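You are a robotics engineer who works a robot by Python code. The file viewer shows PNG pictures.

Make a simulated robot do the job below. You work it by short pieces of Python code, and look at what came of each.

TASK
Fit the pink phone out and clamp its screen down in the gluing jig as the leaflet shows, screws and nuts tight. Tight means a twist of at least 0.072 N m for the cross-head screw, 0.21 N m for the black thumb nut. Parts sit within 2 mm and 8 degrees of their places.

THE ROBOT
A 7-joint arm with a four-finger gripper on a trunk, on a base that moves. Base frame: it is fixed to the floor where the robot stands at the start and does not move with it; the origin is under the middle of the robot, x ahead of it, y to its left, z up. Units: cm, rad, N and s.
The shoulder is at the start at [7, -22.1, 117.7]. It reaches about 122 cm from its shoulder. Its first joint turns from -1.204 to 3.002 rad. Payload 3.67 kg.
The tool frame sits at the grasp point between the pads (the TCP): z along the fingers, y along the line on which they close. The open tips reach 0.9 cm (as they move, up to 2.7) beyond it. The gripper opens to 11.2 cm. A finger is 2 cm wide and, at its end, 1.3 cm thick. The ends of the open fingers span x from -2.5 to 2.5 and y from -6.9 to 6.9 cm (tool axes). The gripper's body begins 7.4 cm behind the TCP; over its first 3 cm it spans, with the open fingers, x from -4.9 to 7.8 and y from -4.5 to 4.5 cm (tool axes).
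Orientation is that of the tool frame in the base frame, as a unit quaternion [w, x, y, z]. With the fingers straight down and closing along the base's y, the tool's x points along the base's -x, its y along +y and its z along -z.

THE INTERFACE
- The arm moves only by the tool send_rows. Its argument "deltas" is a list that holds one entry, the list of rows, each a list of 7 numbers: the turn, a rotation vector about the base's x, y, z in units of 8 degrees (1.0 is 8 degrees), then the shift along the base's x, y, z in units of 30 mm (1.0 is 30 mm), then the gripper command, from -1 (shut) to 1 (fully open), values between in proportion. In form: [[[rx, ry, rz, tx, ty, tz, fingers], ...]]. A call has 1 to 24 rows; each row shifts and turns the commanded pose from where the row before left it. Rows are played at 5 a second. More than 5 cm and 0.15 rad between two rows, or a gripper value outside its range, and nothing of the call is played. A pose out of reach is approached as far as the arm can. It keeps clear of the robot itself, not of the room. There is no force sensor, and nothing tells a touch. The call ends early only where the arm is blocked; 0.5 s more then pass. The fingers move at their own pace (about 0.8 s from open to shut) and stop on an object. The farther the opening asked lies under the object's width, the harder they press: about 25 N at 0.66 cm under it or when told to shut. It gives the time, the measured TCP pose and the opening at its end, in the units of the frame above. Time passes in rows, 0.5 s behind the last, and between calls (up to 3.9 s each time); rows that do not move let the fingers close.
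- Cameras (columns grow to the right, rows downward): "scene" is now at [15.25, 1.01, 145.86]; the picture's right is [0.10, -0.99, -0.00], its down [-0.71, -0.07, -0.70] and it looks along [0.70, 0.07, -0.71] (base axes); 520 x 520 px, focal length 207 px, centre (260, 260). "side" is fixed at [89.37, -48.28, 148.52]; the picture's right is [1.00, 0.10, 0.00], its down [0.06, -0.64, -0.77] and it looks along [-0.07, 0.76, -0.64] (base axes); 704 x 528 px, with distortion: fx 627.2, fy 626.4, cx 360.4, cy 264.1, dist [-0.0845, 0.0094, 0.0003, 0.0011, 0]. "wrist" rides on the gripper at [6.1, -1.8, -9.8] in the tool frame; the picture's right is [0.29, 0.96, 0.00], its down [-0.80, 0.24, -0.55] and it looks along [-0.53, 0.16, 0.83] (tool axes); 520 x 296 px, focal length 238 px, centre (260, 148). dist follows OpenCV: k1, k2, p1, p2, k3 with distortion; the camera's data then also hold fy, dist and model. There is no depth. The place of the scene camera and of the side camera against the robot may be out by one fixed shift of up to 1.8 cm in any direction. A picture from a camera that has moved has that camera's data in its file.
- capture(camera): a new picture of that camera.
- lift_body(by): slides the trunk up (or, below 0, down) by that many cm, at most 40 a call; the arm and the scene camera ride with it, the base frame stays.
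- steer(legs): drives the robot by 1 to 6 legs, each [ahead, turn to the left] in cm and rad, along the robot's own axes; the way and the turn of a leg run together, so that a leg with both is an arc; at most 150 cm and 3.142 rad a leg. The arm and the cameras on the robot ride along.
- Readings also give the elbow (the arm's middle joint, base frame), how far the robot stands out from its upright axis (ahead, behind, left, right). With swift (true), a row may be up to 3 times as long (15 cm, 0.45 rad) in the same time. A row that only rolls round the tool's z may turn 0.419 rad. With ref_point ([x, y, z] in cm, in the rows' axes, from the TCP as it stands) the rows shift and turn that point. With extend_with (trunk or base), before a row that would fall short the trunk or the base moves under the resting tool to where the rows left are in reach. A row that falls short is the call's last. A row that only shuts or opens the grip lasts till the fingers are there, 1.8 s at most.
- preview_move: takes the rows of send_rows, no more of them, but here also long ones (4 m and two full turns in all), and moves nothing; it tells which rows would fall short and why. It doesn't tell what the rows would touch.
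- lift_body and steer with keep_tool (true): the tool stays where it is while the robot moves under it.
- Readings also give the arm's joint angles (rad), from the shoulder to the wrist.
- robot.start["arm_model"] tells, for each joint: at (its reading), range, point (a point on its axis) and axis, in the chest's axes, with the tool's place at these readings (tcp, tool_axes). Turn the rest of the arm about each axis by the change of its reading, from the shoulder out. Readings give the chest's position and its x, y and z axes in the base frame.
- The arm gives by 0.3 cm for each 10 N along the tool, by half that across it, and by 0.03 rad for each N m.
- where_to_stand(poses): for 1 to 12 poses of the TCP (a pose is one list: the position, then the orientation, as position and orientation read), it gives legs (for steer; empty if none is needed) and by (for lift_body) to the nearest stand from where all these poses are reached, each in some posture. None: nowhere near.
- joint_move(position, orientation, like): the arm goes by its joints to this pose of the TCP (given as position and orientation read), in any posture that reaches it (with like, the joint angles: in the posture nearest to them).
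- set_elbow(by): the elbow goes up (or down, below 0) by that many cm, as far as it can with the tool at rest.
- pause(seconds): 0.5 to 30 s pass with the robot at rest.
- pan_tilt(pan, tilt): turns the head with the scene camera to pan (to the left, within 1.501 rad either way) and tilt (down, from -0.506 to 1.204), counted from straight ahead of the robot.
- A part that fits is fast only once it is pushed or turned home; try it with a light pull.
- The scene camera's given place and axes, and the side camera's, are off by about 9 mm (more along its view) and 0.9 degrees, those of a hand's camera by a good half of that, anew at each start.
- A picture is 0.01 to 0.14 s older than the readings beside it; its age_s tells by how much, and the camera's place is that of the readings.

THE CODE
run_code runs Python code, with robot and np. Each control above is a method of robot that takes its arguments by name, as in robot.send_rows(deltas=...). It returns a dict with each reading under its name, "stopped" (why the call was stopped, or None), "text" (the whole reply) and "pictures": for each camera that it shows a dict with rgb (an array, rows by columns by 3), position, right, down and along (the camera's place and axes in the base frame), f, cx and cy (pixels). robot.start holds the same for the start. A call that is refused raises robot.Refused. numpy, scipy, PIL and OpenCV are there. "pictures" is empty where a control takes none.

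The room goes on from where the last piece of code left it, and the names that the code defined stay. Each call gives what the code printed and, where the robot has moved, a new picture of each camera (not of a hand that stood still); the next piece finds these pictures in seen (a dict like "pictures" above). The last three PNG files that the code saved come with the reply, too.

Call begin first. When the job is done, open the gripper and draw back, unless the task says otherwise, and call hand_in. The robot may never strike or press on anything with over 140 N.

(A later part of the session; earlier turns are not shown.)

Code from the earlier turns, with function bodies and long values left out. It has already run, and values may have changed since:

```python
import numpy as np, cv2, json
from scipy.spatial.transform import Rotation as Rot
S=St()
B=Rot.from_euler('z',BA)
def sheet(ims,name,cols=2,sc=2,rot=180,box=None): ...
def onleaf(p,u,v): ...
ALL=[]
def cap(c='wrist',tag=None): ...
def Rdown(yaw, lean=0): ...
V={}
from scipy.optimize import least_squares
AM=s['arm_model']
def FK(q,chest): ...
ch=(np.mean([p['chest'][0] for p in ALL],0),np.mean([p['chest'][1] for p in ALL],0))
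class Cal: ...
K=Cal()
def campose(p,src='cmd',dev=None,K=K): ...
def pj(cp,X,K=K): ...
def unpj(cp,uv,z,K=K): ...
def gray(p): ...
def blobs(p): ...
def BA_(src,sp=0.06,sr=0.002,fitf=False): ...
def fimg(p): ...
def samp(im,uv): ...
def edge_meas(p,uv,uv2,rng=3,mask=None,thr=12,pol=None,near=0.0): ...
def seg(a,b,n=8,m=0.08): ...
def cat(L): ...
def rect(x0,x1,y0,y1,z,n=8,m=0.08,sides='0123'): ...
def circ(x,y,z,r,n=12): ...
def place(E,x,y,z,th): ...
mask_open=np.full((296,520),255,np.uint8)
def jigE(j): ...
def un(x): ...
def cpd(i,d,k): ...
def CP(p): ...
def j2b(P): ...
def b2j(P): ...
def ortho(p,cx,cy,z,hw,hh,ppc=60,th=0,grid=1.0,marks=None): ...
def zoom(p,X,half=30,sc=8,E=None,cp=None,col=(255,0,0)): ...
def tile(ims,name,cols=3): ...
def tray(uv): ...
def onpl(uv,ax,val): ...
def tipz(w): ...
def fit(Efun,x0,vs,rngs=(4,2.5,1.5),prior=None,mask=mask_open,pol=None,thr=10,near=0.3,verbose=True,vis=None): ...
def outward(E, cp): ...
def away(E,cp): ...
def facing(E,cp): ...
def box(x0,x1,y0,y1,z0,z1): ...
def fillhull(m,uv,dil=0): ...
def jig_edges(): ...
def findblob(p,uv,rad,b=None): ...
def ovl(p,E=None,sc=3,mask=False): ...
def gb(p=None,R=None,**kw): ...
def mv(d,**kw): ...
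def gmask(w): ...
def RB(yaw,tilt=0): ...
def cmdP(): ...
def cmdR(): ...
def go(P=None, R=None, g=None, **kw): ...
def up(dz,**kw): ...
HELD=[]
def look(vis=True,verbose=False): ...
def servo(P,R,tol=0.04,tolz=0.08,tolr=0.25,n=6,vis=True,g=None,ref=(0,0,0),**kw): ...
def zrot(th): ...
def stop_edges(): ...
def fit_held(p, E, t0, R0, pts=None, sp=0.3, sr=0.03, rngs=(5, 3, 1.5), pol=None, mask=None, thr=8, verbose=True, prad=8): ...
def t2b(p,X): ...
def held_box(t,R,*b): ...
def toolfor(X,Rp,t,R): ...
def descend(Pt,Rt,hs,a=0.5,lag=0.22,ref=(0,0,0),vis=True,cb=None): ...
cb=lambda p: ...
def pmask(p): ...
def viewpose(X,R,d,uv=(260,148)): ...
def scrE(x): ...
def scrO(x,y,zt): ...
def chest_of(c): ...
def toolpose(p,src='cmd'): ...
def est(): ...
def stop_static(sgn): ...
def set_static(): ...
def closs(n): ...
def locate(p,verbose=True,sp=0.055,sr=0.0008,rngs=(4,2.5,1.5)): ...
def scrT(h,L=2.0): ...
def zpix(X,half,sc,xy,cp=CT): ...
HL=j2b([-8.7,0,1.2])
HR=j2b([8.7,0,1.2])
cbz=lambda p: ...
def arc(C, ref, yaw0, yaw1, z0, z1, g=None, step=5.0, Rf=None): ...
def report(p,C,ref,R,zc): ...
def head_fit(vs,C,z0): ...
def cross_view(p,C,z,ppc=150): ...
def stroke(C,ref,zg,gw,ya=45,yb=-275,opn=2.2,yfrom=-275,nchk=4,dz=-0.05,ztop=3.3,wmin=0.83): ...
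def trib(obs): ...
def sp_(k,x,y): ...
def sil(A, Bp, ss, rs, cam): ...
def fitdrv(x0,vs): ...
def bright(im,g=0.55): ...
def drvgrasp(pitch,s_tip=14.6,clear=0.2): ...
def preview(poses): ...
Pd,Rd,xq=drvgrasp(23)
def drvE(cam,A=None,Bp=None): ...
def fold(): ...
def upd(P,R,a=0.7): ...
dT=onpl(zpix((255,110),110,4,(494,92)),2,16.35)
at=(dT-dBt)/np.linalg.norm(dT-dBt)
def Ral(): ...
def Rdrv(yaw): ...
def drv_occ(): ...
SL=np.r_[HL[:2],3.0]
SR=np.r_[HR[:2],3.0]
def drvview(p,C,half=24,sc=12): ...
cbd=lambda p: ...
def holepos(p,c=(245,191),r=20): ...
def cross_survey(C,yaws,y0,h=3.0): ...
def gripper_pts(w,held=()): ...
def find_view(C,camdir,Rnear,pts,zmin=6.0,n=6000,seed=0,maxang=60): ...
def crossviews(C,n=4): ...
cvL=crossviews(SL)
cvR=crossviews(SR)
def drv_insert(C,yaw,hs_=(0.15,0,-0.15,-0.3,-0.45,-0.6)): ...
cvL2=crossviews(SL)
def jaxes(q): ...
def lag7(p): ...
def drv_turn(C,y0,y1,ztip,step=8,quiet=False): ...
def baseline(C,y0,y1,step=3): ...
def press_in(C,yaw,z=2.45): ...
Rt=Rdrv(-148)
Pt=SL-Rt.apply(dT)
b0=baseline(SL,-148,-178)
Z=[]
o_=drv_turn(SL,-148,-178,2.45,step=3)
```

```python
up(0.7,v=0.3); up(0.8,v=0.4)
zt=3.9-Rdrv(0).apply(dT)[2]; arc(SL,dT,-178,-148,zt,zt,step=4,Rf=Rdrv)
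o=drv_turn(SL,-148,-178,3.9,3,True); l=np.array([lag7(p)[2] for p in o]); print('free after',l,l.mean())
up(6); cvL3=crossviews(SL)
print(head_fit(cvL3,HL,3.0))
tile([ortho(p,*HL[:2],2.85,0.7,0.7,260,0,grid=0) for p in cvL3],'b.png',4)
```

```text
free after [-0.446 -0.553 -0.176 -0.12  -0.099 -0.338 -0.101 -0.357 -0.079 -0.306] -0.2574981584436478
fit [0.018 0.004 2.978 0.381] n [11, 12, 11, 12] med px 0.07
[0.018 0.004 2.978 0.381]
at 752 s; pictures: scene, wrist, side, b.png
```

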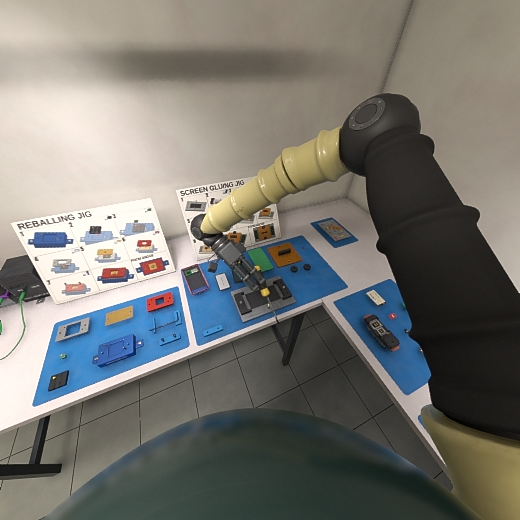

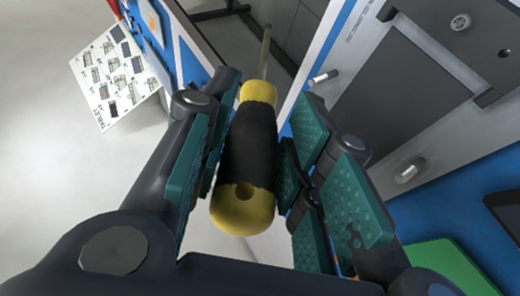

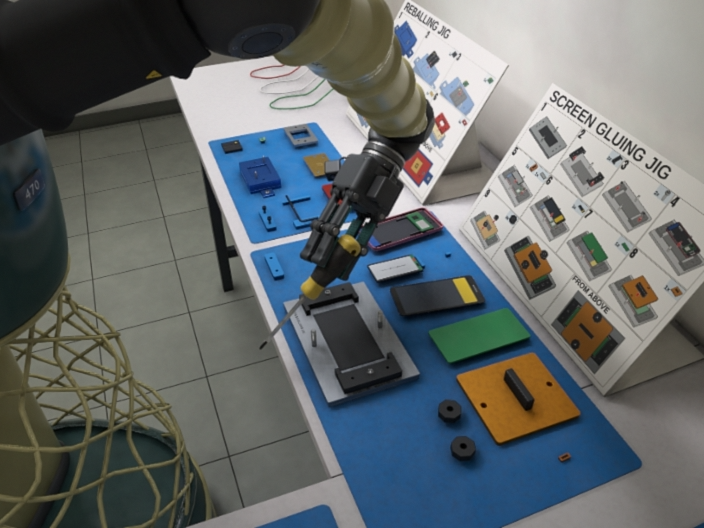

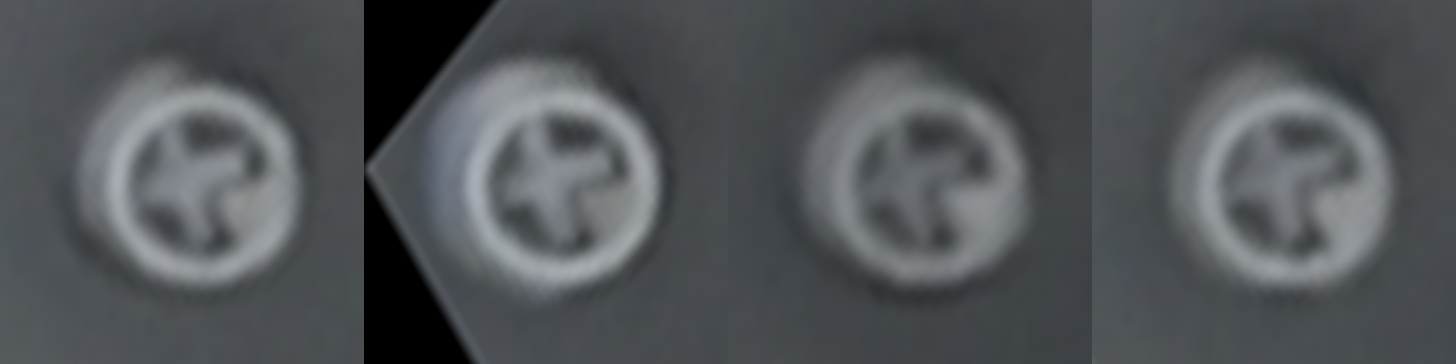

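```python
Rt=Rdrv(-114); Pt=SR-Rt.apply(dT); up(7); go(Pt+[0,0,7],Rt,w=0.09)
r=preview([(SR-Rdrv(y).apply(dT),Rdrv(y)) for y in (-114,-160,-205,-250,-270)])
go(Pt+[0,0,1.2],Rt,v=1.5); servo(Pt+[0,0,0.9],Rt,ref=dT,tol=0.08,tolz=0.1,tolr=0.3,n=5)
ob=drv_turn(SR,-114,-252,3.9,6,True); lb=np.array([lag7(p)[2] for p in ob]); eb=np.array([t2b(p,dT)-[SR[0],SR[1],3.9] for p in ob]); print(lb,lb.mean(),eb.mean(0),eb.std(0)); print(eb[::4],[len(p['used']) for p in ob])
zt=3.9-Rdrv(0).apply(dT)[2]; arc(SR,dT,-252,-114,zt,zt,step=5,Rf=Rdrv); S.off+=eb.mean(0); fold()
p=look(); print(t2b(p,dT)-SR)
Z=[]; press_in(SR,-114); o_=drv_turn(SR,-114,-204,2.45,step=6)
tile(Z,'a.png',5)
```

```text
every row is in reach
servo 3 OK P [ 6.505  2.022 20.603] e [0.011 0.023 0.035] er [-0.083 -0.248  0.218] n 34 grip 3.32
[-0.239 -0.254 -0.178 -0.256 -0.162 -0.082 -0.085 -0.163 -0.427 -0.469 -0.159 -0.3   -0.325 -0.267 -0.151 -0.11  -0.205 -0.209 -0.211 -0.191 -0.36
 -0.207 -0.203] -0.22656446608673628 [-0.023  0.003 -0.03 ] [0.078 0.065 0.049]
[[ 0.027  0.02  -0.067]
 [ 0.097 -0.017 -0.084]
 [-0.267 -0.111  0.055]
 [-0.002  0.019  0.042]
 [ 0.012 -0.004 -0.043]
 [ 0.005  0.021 -0.011]] [35, 31, 31, 30, 32, 36, 36, 33, 37, 60, 84, 104, 109, 112, 114, 115, 121, 111, 102, 93, 85, 81, 79]
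[-0.062  0.048  0.941]
in [-0.057 -0.044  2.88 ] [ 0.157  0.064 -0.172]
yaw -120 tip [-0.015 -0.067  2.821] lag [-0.1    0.27  -0.395] hole [244.125 191.625] g 3.32
yaw -126 tip [-0.059 -0.042  2.883] lag [ 0.297  0.026 -0.507] hole [244.125 191.625] g 3.32
yaw -132 tip [-0.034 -0.066  2.843] lag [ 0.099 -0.023 -0.479] hole [243.875 191.625] g 3.32
yaw -138 tip [-0.033 -0.067  2.816] lag [ 0.27   0.358 -0.359] hole [243.875 191.625] g 3.32
yaw -144 tip [-0.053 -0.052  2.84 ] lag [ 0.306  0.261 -0.272] hole [243.875 191.625] g 3.32
yaw -150 tip [-0.044 -0.05   2.854] lag [ 0.164  0.004 -0.373] hole [243.875 191.625] g 3.32
yaw -156 tip [-0.037 -0.053  2.83 ] lag [ 0.304 -0.097 -0.402] hole [243.875 191.625] g 3.32
yaw -162 tip [-0.05  -0.016  2.888] lag [ 0.309 -0.124 -0.647] hole [243.875 191.625] g 3.32
yaw -168 tip [-0.048 -0.049  2.862] lag [ 0.18   0.106 -0.436] hole [243.875 191.625] g 3.32
yaw -174 tip [-0.049 -0.086  2.792] lag [ 0.372  0.04  -0.615] hole [243.875 191.875] g 3.32
yaw -180 tip [-0.063 -0.067  2.816] lag [ 0.346  0.066 -0.726] hole [243.875 191.875] g 3.32
yaw -186 tip [-0.075 -0.046  2.822] lag [ 0.628  0.078 -0.808] hole [243.875 191.625] g 3.32
yaw -192 tip [-0.074 -0.02   2.847] lag [ 0.388 -0.097 -0.865] hole [243.875 191.875] g 3.32
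yaw -198 tip [-0.074 -0.006  2.85 ] lag [ 0.473 -0.115 -0.732] hole [243.875 191.875] g 3.32
yaw -204 tip [-0.102  0.013  2.881] lag [ 0.261 -0.038 -0.718] hole [243.875 191.875] g 3.32
at 805 s; pictures: scene, wrist, side, a.png
```

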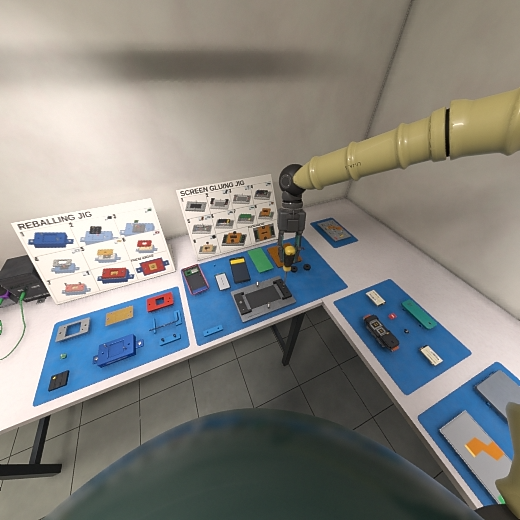

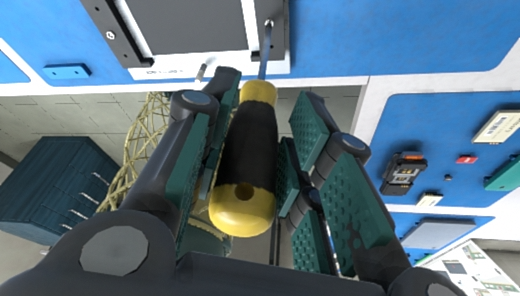

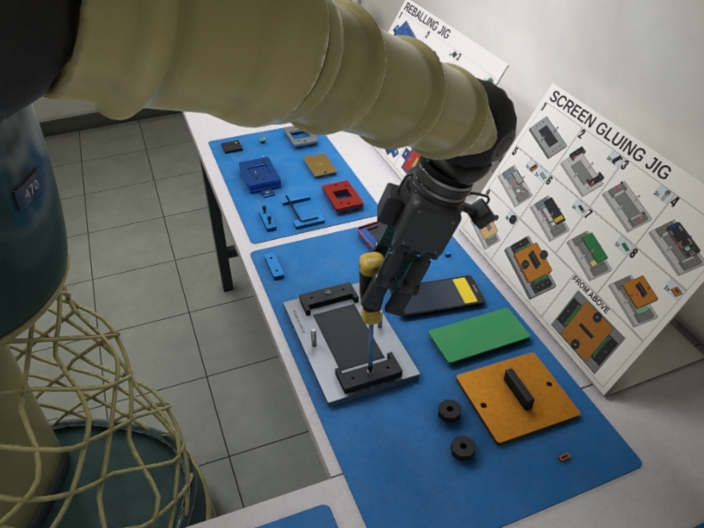

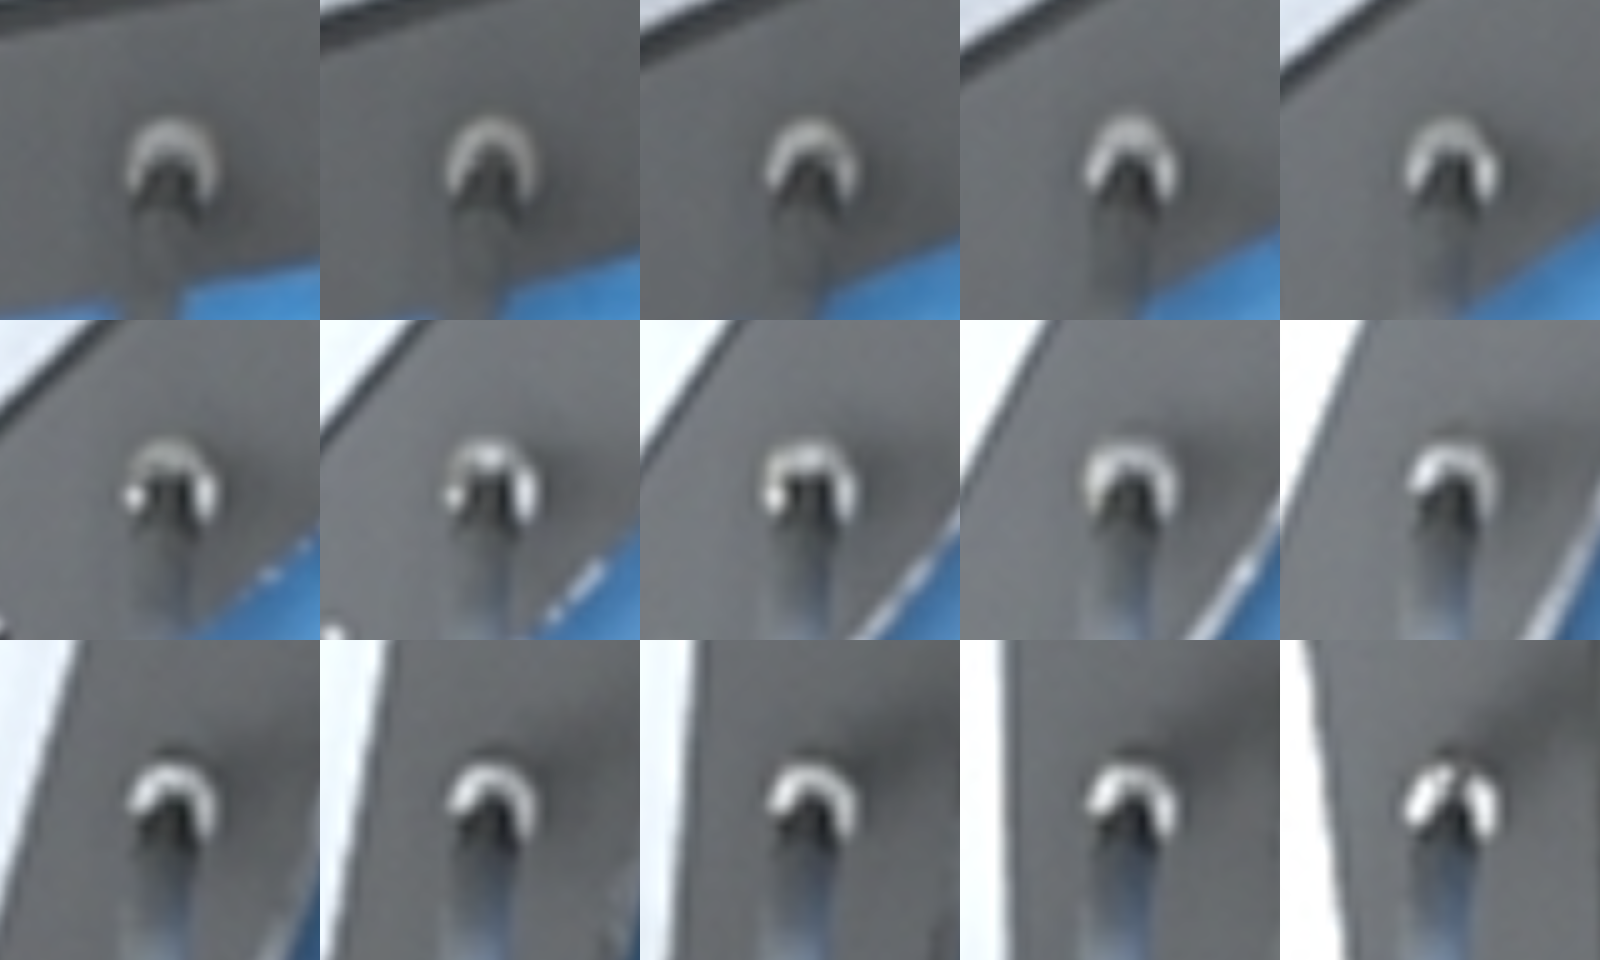

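```python
Z=[]; o_=drv_turn(SR,-204,-222,2.45,step=3); print(np.mean([lag7(p)[2] for p in o_]))
up(0.7,v=0.3); up(0.8,v=0.4)
zt=3.9-Rdrv(0).apply(dT)[2]; arc(SR,dT,-222,-192,zt,zt,step=4,Rf=Rdrv)
o=drv_turn(SR,-192,-222,3.9,3,True); l=np.array([lag7(p)[2] for p in o]); print('free after',l,l.mean())
up(6); go(SR+[0,0,7]-Rdrv(-120).apply(dT),Rdrv(-120)); cvR2=crossviews(SR)
tile([ortho(p,*HR[:2],2.85,0.7,0.7,260,0,grid=0) for p in cvR+cvR2],'b.png',4)
```

```text
yaw -207 tip [-0.085  0.001  2.842] lag [ 0.284 -0.298 -0.611] hole [243.875 191.625] g 3.32
yaw -210 tip [-0.084  0.006  2.859] lag [ 0.378 -0.109 -0.442] hole [243.875 191.625] g 3.32
yaw -213 tip [-0.061  0.022  2.868] lag [ 0.315 -0.177 -0.941] hole [243.875 191.875] g 3.32
yaw -216 tip [-0.052  0.037  2.89 ] lag [ 0.328 -0.057 -0.835] hole [243.875 191.875] g 3.32
yaw -219 tip [-0.102  0.037  2.846] lag [ 0.133 -0.228 -0.706] hole [244.125 191.875] g 3.32
yaw -222 tip [-0.074  0.018  2.827] lag [ 0.172 -0.103 -0.543] hole [244.125 191.625] g 3.32
-0.6797145576499125
free after [-0.362 -0.139 -0.349 -0.253 -0.141 -0.501 -0.364 -0.415 -0.275 -0.504] -0.3303674362358953
at 832 s; pictures: scene, wrist, side, b.png
```

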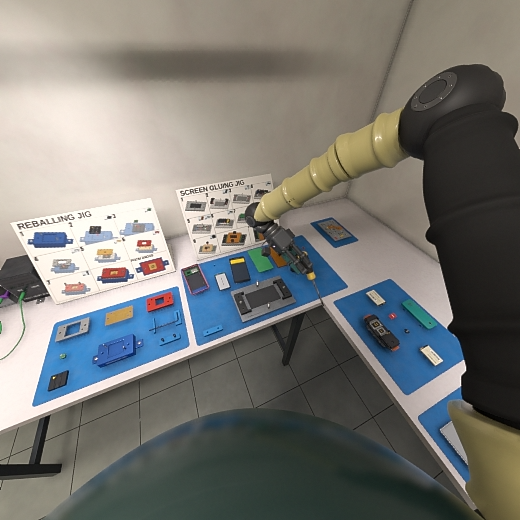

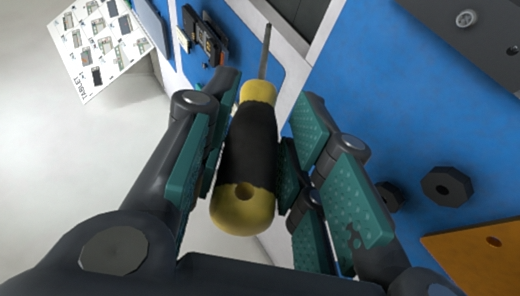

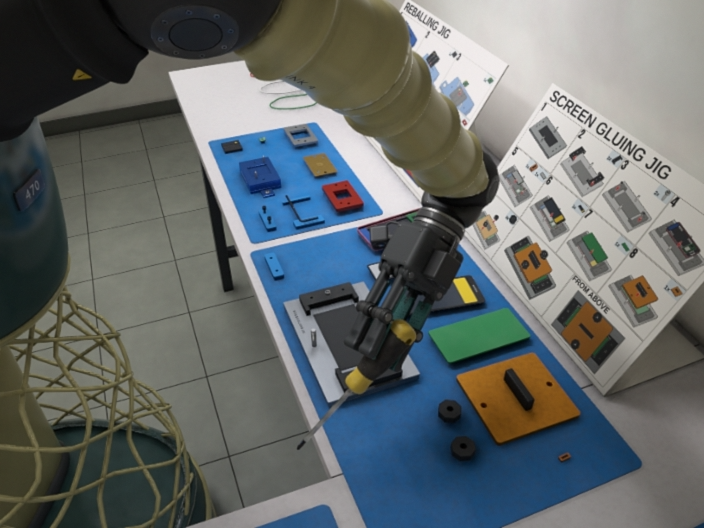

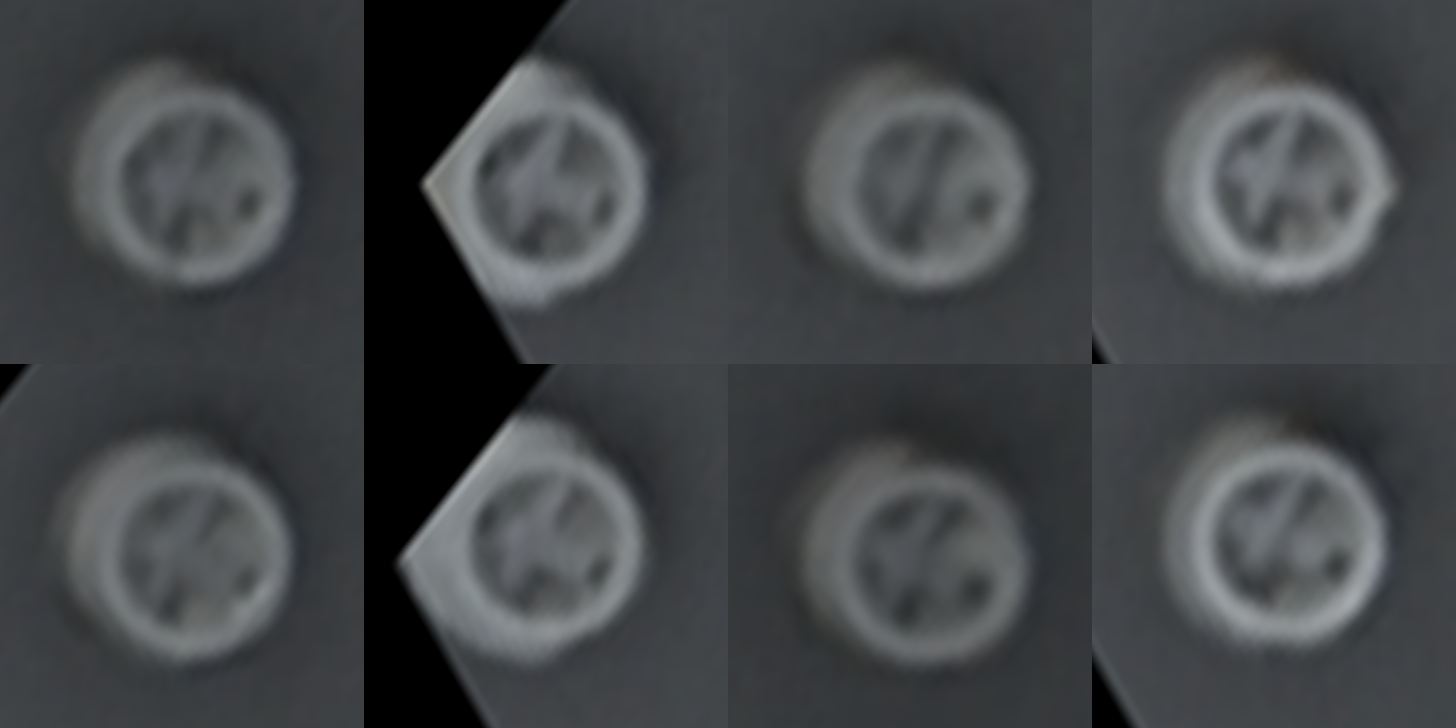

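```python
up(8); go([14,0,27],Rdrv(-80),w=0.09); go([22,0,22],RB(-76,-30),w=0.09); go(Pd+[0,0,12],Rd,w=0.09); go(Pd+[0,0,3],Rd,v=1.5)
p=servo(Pd+[0,0,0.6],Rd,tol=0.1,tolz=0.08,tolr=0.4,v=0.8)
p=descend(Pd,Rd,[0.25,0.05,-0.08],lag=0.15)
go(g=3.6,hold=2); go(g=4.8,hold=3); HELD[:]=[]
p1=look(); up(1.5,v=0.5); up(5,v=1.5); robot.pause(seconds=1.5); p=look()
tile([ovl(p,drvE(CP(p)[0])[0],3)],'a.png',1)
```

```text
servo 0 OK P [27.624  0.629  4.38 ] e [ 0.047  0.004 -0.046] er [ 0.155 -0.123  0.188] n 56 grip 3.32
h 0.25 e [0.085 0.045 0.085] er [ 0.157 -0.11   0.158] n 48 g 3.32
h 0.05 e [-0.15  -0.053  0.128] er [ 0.191 -0.128  0.177] n 49 g 3.32
h -0.08 e [0.021 0.028 0.12 ] er [ 0.233 -0.116  0.17 ] n 56 g 3.32
at 850 s; pictures: scene, wrist, side, a.png
```

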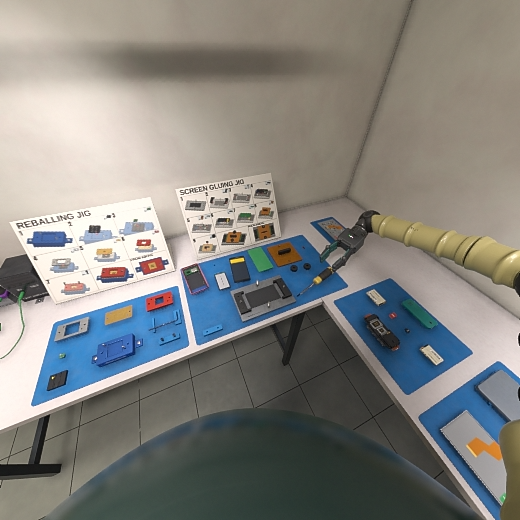

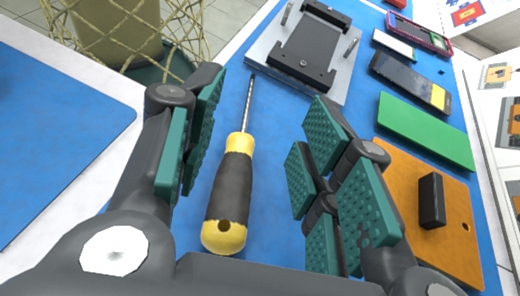

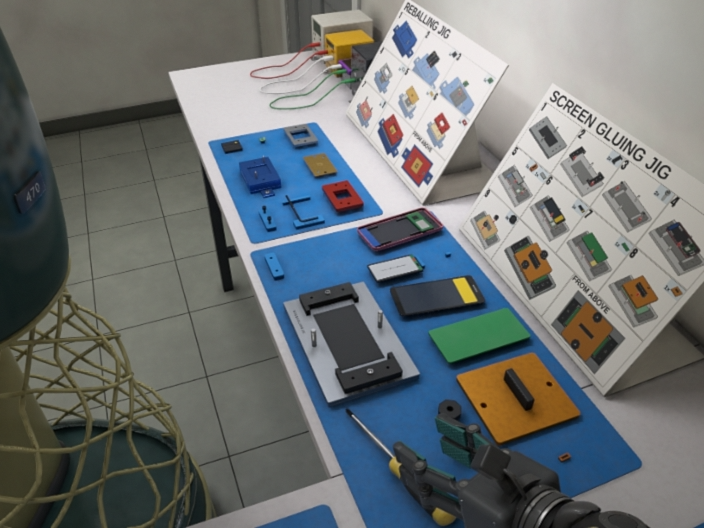

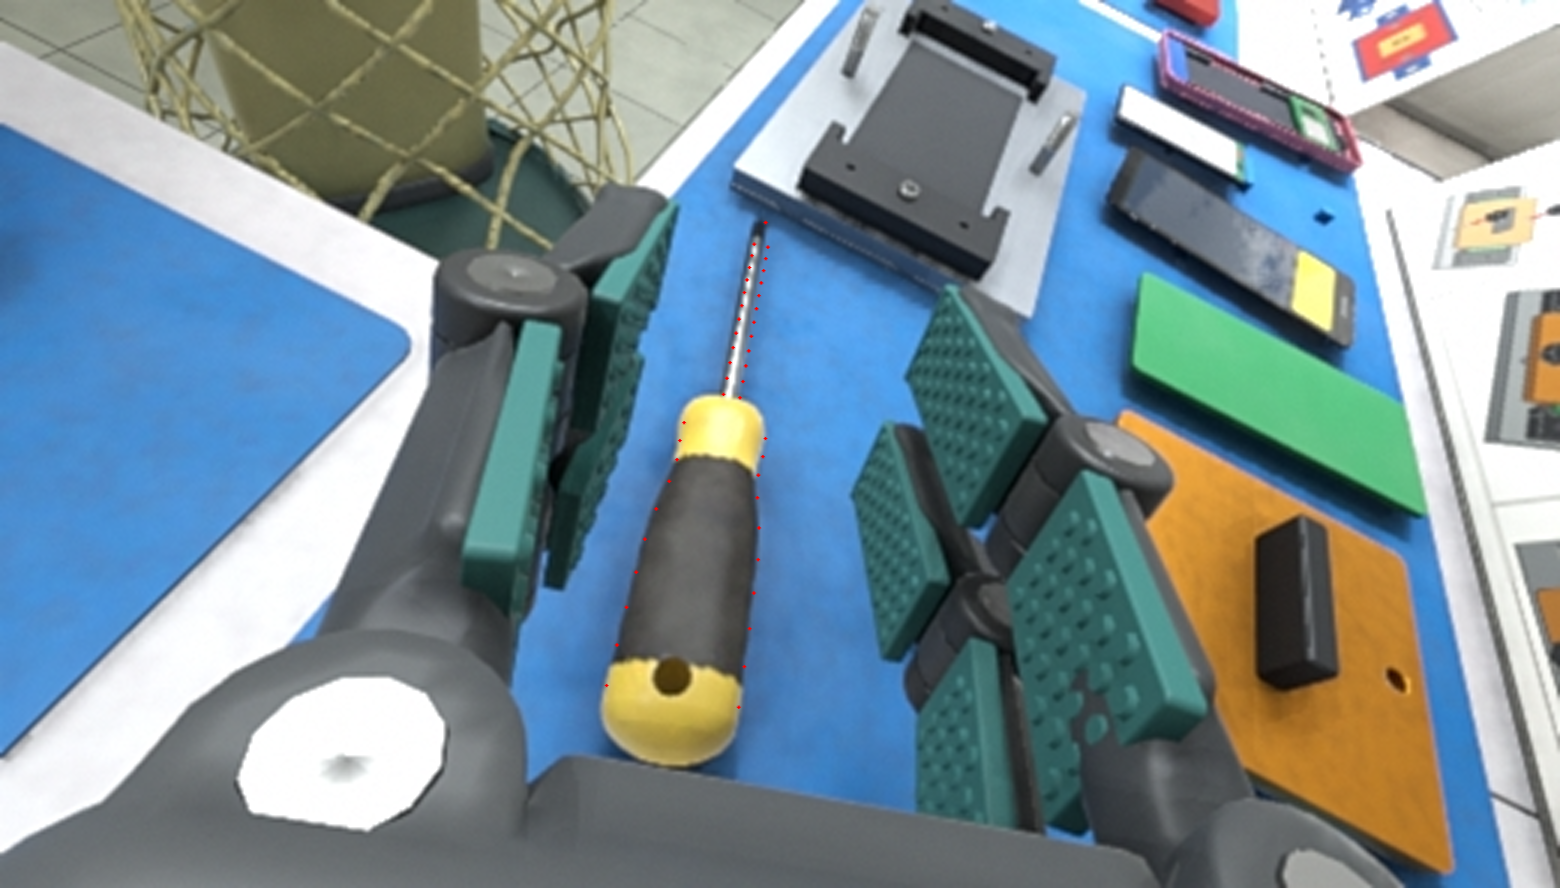

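```python
go([27,0.5,14],RB(-75,-40)); go([24,2,14],RB(-75),g=11.2)
PV={}
TG={'spk':(29.5,18,0.5),'plate':(19,17.5,1),'green':(7,18,1),'screen':(-2.5,17.5,1),'batt':(-11.5,14,1),'pink':(-21,19.5,1)}
def shoot(name,yaw,tilt,d,zmin=7):
    R=RB(yaw,tilt); P=viewpose(TG[name],R,d,(255,120)); P[2]=max(P[2],zmin)
    G=P+R.apply(gripper_pts(11.2)); assert (G[:,1]<30.1+0.566*G[:,2]-2).all(),G
    go(P,R,hold=1); p=look(); PV.setdefault(name,[]).append(p)
dd={'spk':16,'plate':22,'green':22,'screen':22,'batt':18,'pink':22}
order=list(TG)
for n in order: shoot(n,-90,0,dd[n],8)
up(3); go([-20,14,13],RB(0))
for n in order[::-1]: shoot(n,0,15,dd[n],8)
up(3); go([25,12,13],RB(-90)); go([25,14,13],RB(-180))
for n in order: shoot(n,-180,-15,dd[n],8)
up(3); go([-18,16,13],RB(-265))
for n in order[::-1]: shoot(n,-265,0,dd[n],8)
sheet([PV[n][i] for n in ('pink','batt','screen') for i in range(4)],'a.png',cols=4,sc=1.75,rot=0,box=(120,0,400,270))
sheet([PV[n][i] for n in ('green','plate','spk') for i in range(4)],'b.png',cols=4,sc=1.75,rot=0,box=(120,0,400,270))
```

```text
at 905 s; pictures: scene, wrist, side, a.png, b.png
```

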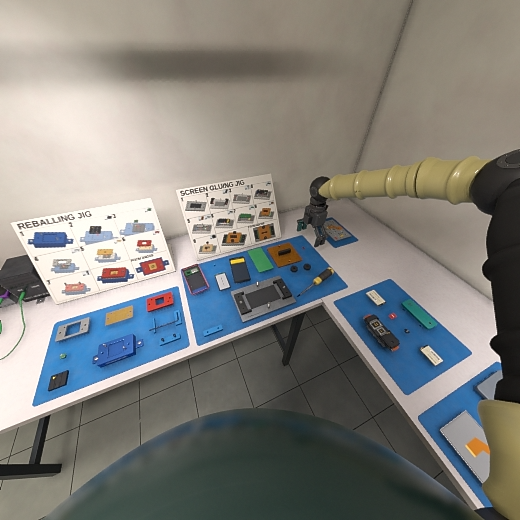

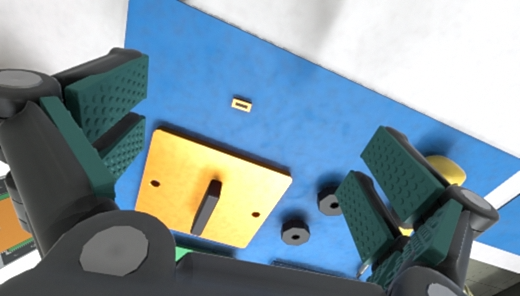

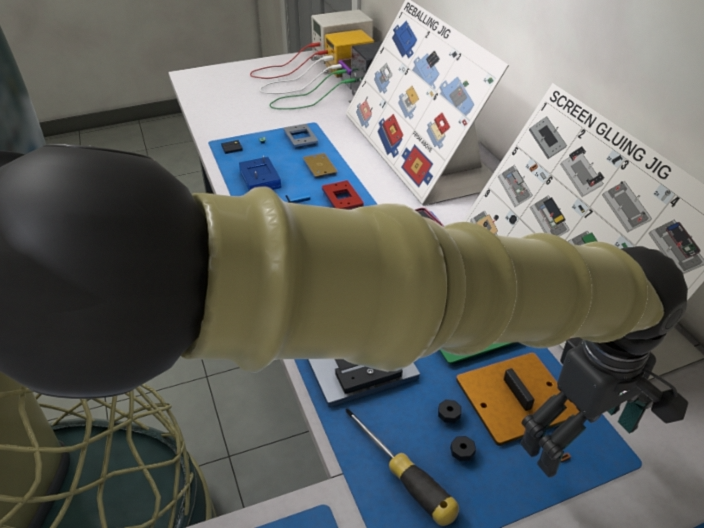

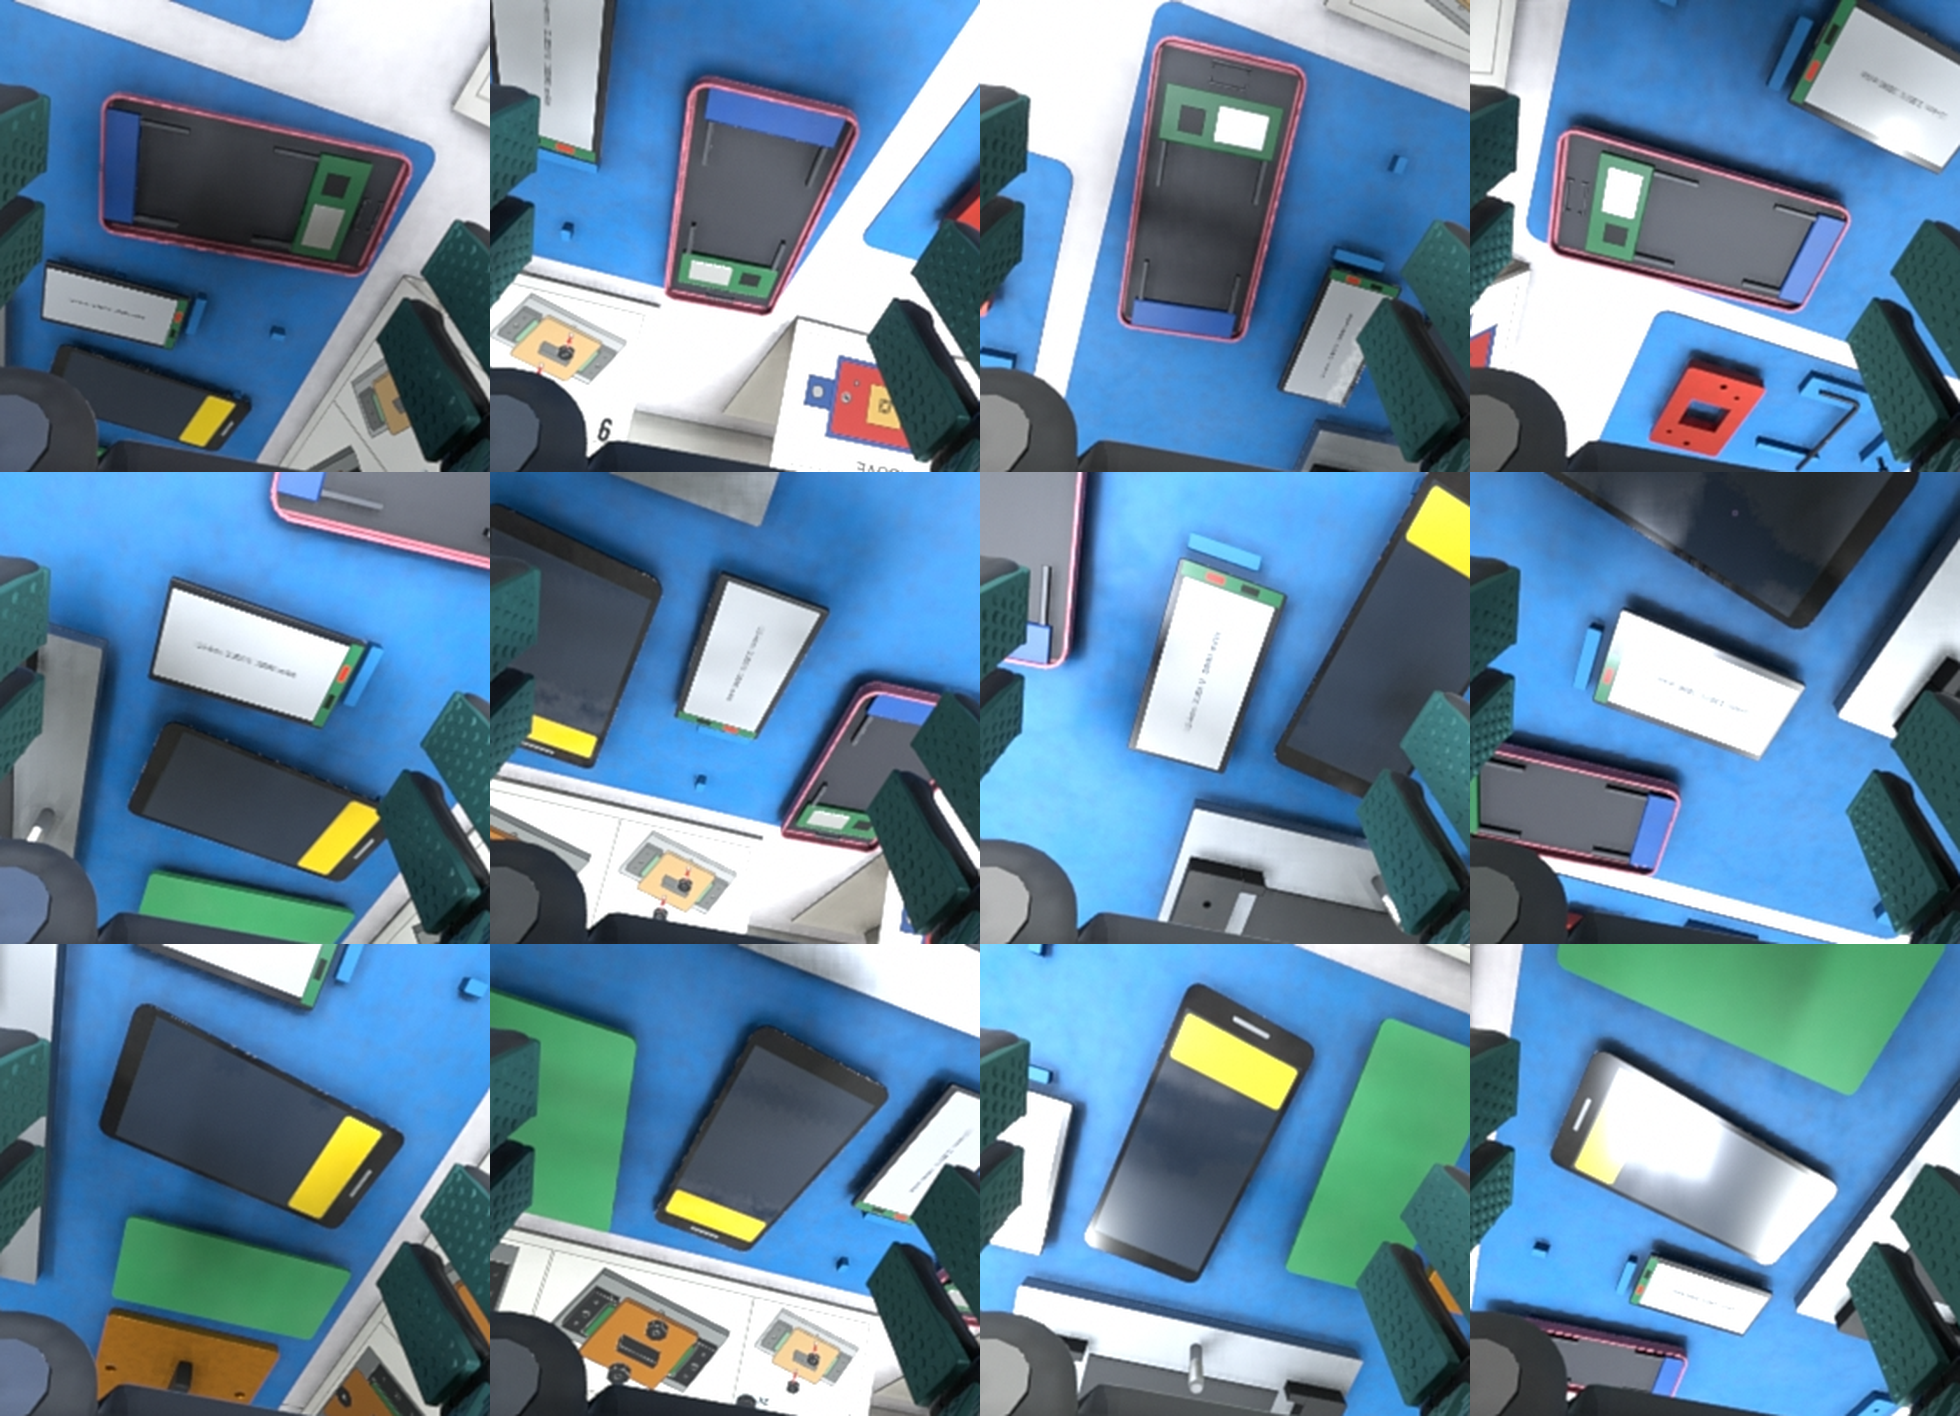

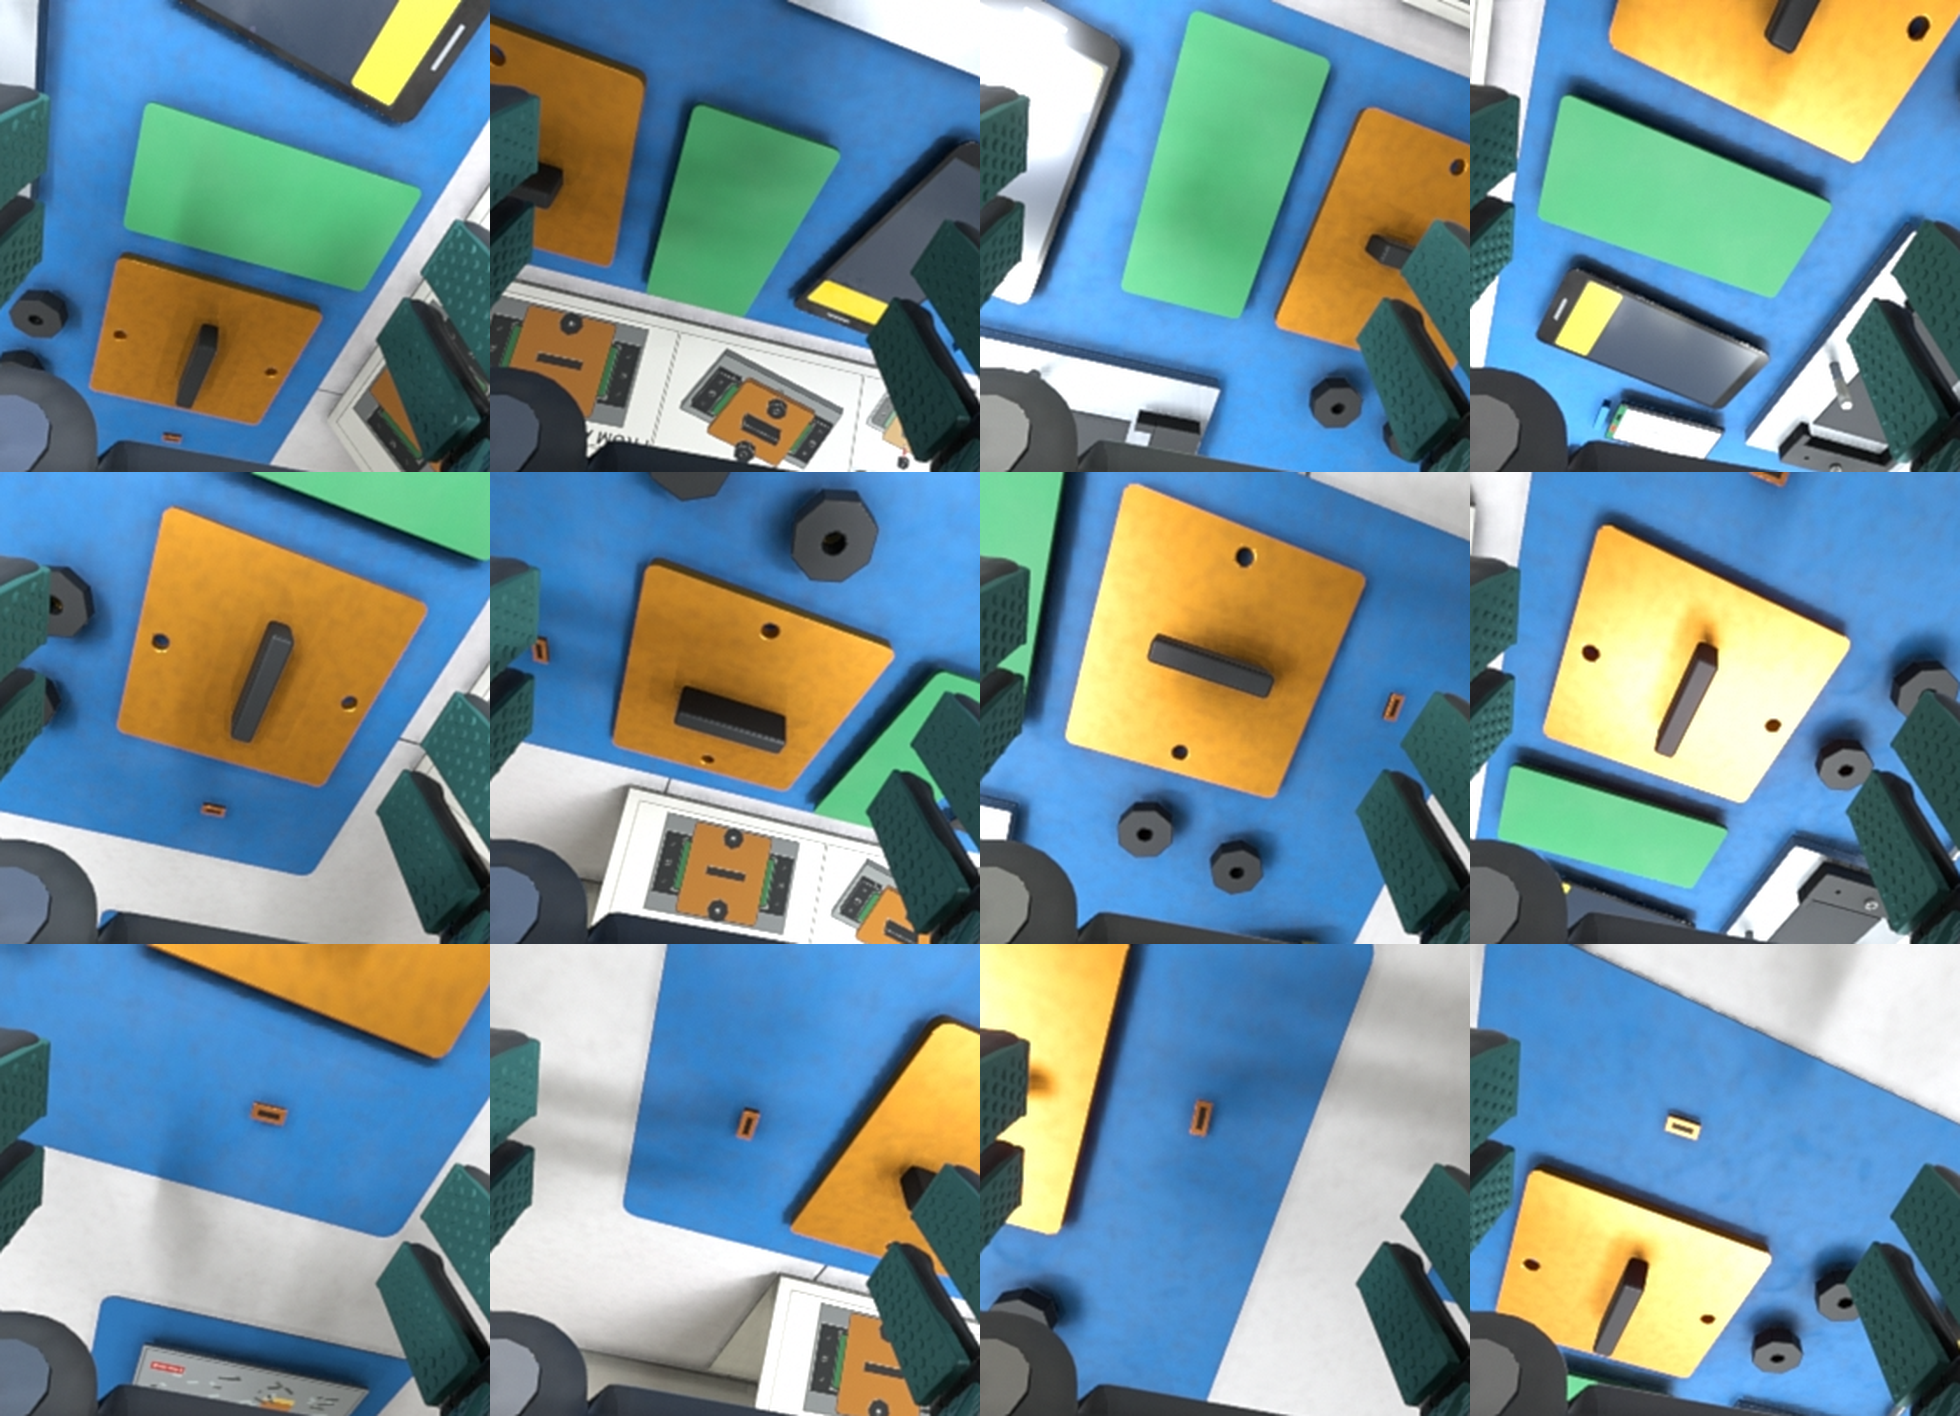

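```python
def fitdev(Efun,x0,vs,rngs=(6,3,1.5),prior=None,pol=None,thr=8,near=0.3,vis=None,sp=0.04,sr=0.0008,store=False,verbose=True):
    x0=np.array(x0,float); nx=len(x0); nv=len(vs); prior=np.full(nx,3.) if prior is None else np.array(prior,float)
    d0=np.array([p.get('dev',np.zeros(6)) for p in vs]); y=np.r_[x0,d0.ravel()]; TPs=[toolpose(p,'read') for p in vs]
    pri=np.r_[prior,np.tile([sp]*3+[sr]*3,nv)]; y0=y.copy()
    def cpf(i,d):
        tp,tR=TPs[i]; tR=Rot.from_rotvec(d[3:])*tR; return tp+d[:3]+tR.apply(K.t),(tR*K.R).as_matrix()
    for rng in rngs:
        E=Efun(y[:nx]); M=[]
        for i,p in enumerate(vs):
            cp=cpf(i,y[nx+6*i:nx+6*i+6]); m,n,ok=edge_meas(p,pj(cp,E[0]),pj(cp,E[0]+0.01*E[1]),rng,gmask(p['grip']+.05) if p['grip']<11 else mask_open,thr=thr,pol=pol,near=near); ok&=((E[0]-cp[0])@cp[1])[:,2]>3
            if vis is not None: ok&=vis(E,cp)
            M.append((m[ok],n[ok],np.nonzero(ok)[0]))
        def res(y):
            E=Efun(y[:nx]); return np.concatenate([((pj(cpf(i,y[nx+6*i:nx+6*i+6]),E[0][ix])-m)*n).sum(1)/0.3 for i,(m,n,ix) in enumerate(M)]+[(y-y0)/pri])
        o=least_squares(res,y,loss=closs(len(y)),x_scale=np.minimum(pri,0.1)); y=o.x
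    if store:
        for i,p in enumerate(vs): p['dev']=y[nx+6*i:nx+6*i+6].copy()
    if verbose: print('fit',y[:nx],'n',[len(m[0]) for m in M],'med px %.2f'%(np.median(np.abs(o.fun[:-len(y)]))*0.3))
    return y[:nx]
def rectE(x,n=12,m=0.12): return place(rect(-x[4],x[4],-x[5],x[5],0,n,m),*x[:4])
def guess(p,ox,oy,cs,z):
    P=np.array([unpj(CP(p),(389.5-(x-ox)/3,259.5-(y-oy)/3),z) for x,y in cs]) # BL,BR,TR,TL
    c=P.mean(0); ex=(P[1]-P[0]+P[2]-P[3])/2; ey=(P[3]-P[0]+P[2]-P[1])/2
    return np.r_[c,np.degrees(np.arctan2(ey[1],ey[0]))-90,np.linalg.norm(ex)/2,np.linalg.norm(ey)/2]
notfacing=lambda E,cp:outward(E,cp)<0.5
G={}
G['green']=fitdev(rectE,guess(V['green'],780,780,[(1042,1256),(1280,1258),(1276,818),(1065,816)],1.0),PV['green']+[V['green']],pol=[0,-.7,.7],store=True)
G['plate']=fitdev(rectE,guess(V['orange'],0,0,[(167,410),(560,427),(558,47),(206,36)],0.9),PV['plate']+[V['orange']],pol=[-.8,-.4,.3],store=True)
G['screen']=fitdev(rectE,guess(V['screen'],0,780,[(216,1240),(443,1273),(506,828),(304,802)],1.0),PV['screen']+[V['screen']],vis=notfacing,store=True)
G['yellow']=fitdev(rectE,guess(V['screen'],0,780,[(297,900),(484,928),(491,864),(310,838)],G['screen'][2]),PV['screen'][:3]+[V['screen']],pol=[-.7,-.7,0])
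G['label']=fitdev(rectE,guess(V['batt'],780,0,[(1078,470),(1228,473),(1233,195),(1095,191)],1.2),PV['batt']+[V['batt']],pol=[-.58,-.58,-.58],store=True)
G['batt']=fitdev(rectE,guess(V['batt'],780,0,[(1064,474),(1243,478),(1246,173),(1085,170)],G['label'][2]),PV['batt']+[V['batt']],vis=notfacing,pol=[0,.3,1],rngs=(3,2,1.5))
G['pink']=fitdev(rectE,guess(V['pink'],0,0,[(247,512),(531,489),(472,-8),(221,0)],1.2),PV['pink']+[V['pink']],pol=[-.9,0,.3],vis=notfacing,store=True)
G['pcb']=fitdev(rectE,guess(V['pink'],0,0,[(257,135),(457,122),(448,40),(254,54)],0.8),PV['pink']+[V['pink']],pol=[0,-1,0],vis=notfacing,rngs=(4,2,1.5))
G['shield']=fitdev(rectE,guess(V['pink'],0,0,[(347,116),(435,110),(431,57),(345,62)],0.9),PV['pink']+[V['pink']],pol=[-.7,-.3,-.6],rngs=(4,2,1.5))
G['blue']=fitdev(rectE,guess(V['pink'],0,0,[(277,502),(499,483),(493,425),(275,443)],0.9),PV['pink']+[V['pink']],pol=[0,-.3,-1],rngs=(4,2,1.5),vis=notfacing)
G['spk']=fitdev(lambda x:rectE(x,5,0.2),guess(V['small'],780,0,[(1145,250),(1172,250),(1171,195),(1145,195)],0.6),PV['spk']+[V['small']],pol=[-.9,-.3,.2],rngs=(4,2,1.5),store=True)
for k_,v in G.items(): print(k_,v)
g=G['pink']; tile([bright(ortho(p,*g[:3],4,8,55,g[3]),0.7) for p in PV['pink']],'a.png',4)
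```

```text
fit [ 6.49  19.62   1.358 -0.288  3.434  7.032] n [48, 48, 48, 48, 48] med px 0.08
fit [18.192 18.719  1.097 -1.85   6.019  6.424] n [48, 48, 48, 48, 48] med px 0.06
fit [-3.737 17.847  1.26  -8.632  3.374  7.125] n [36, 24, 48, 36, 48] med px 0.06
fit [-3.025 22.483  1.329 -8.68   2.977  1.091] n [48, 48, 48, 48] med px 0.04
fit [-12.237  14.061   1.535  -1.095   1.926   3.777] n [48, 48, 48, 38, 47] med px 0.07
fit [-12.224  14.32    1.389  -1.101   2.316   4.254] n [28, 24, 48, 36, 39] med px 0.13
fit [-22.017  19.847   1.896   5.697   3.572   7.313] n [36, 21, 48, 29, 36] med px 0.06
fit [-22.568  24.285   1.099   5.84    2.871   1.205] n [22, 31, 31, 12, 36] med px 0.12
fit [-21.443  24.314   1.394   5.668   1.233   0.845] n [48, 48, 32, 33, 48] med px 0.09
fit [-21.382  13.499   1.467   5.813   2.827   0.809] n [23, 36, 36, 24, 48] med px 0.07
fit [28.79  19.123  0.72   3.774  0.367  0.756] n [20, 20, 20, 20, 20] med px 0.08
green [ 6.49  19.62   1.358 -0.288  3.434  7.032]
plate [18.192 18.719  1.097 -1.85   6.019  6.424]
screen [-3.737 17.847  1.26  -8.632  3.374  7.125]
yellow [-3.025 22.483  1.329 -8.68   2.977  1.091]
label [-12.237  14.061   1.535  -1.095   1.926   3.777]
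batt [-12.224  14.32    1.389  -1.101   2.316   4.254]
pink [-22.017  19.847   1.896   5.697   3.572   7.313]
pcb [-22.568  24.285   1.099   5.84    2.871   1.205]
shield [-21.443  24.314   1.394   5.668   1.233   0.845]
blue [-21.382  13.499   1.467   5.813   2.827   0.809]
spk [28.79  19.123  0.72   3.774  0.367  0.756]
at 905 s; pictures: a.png
```

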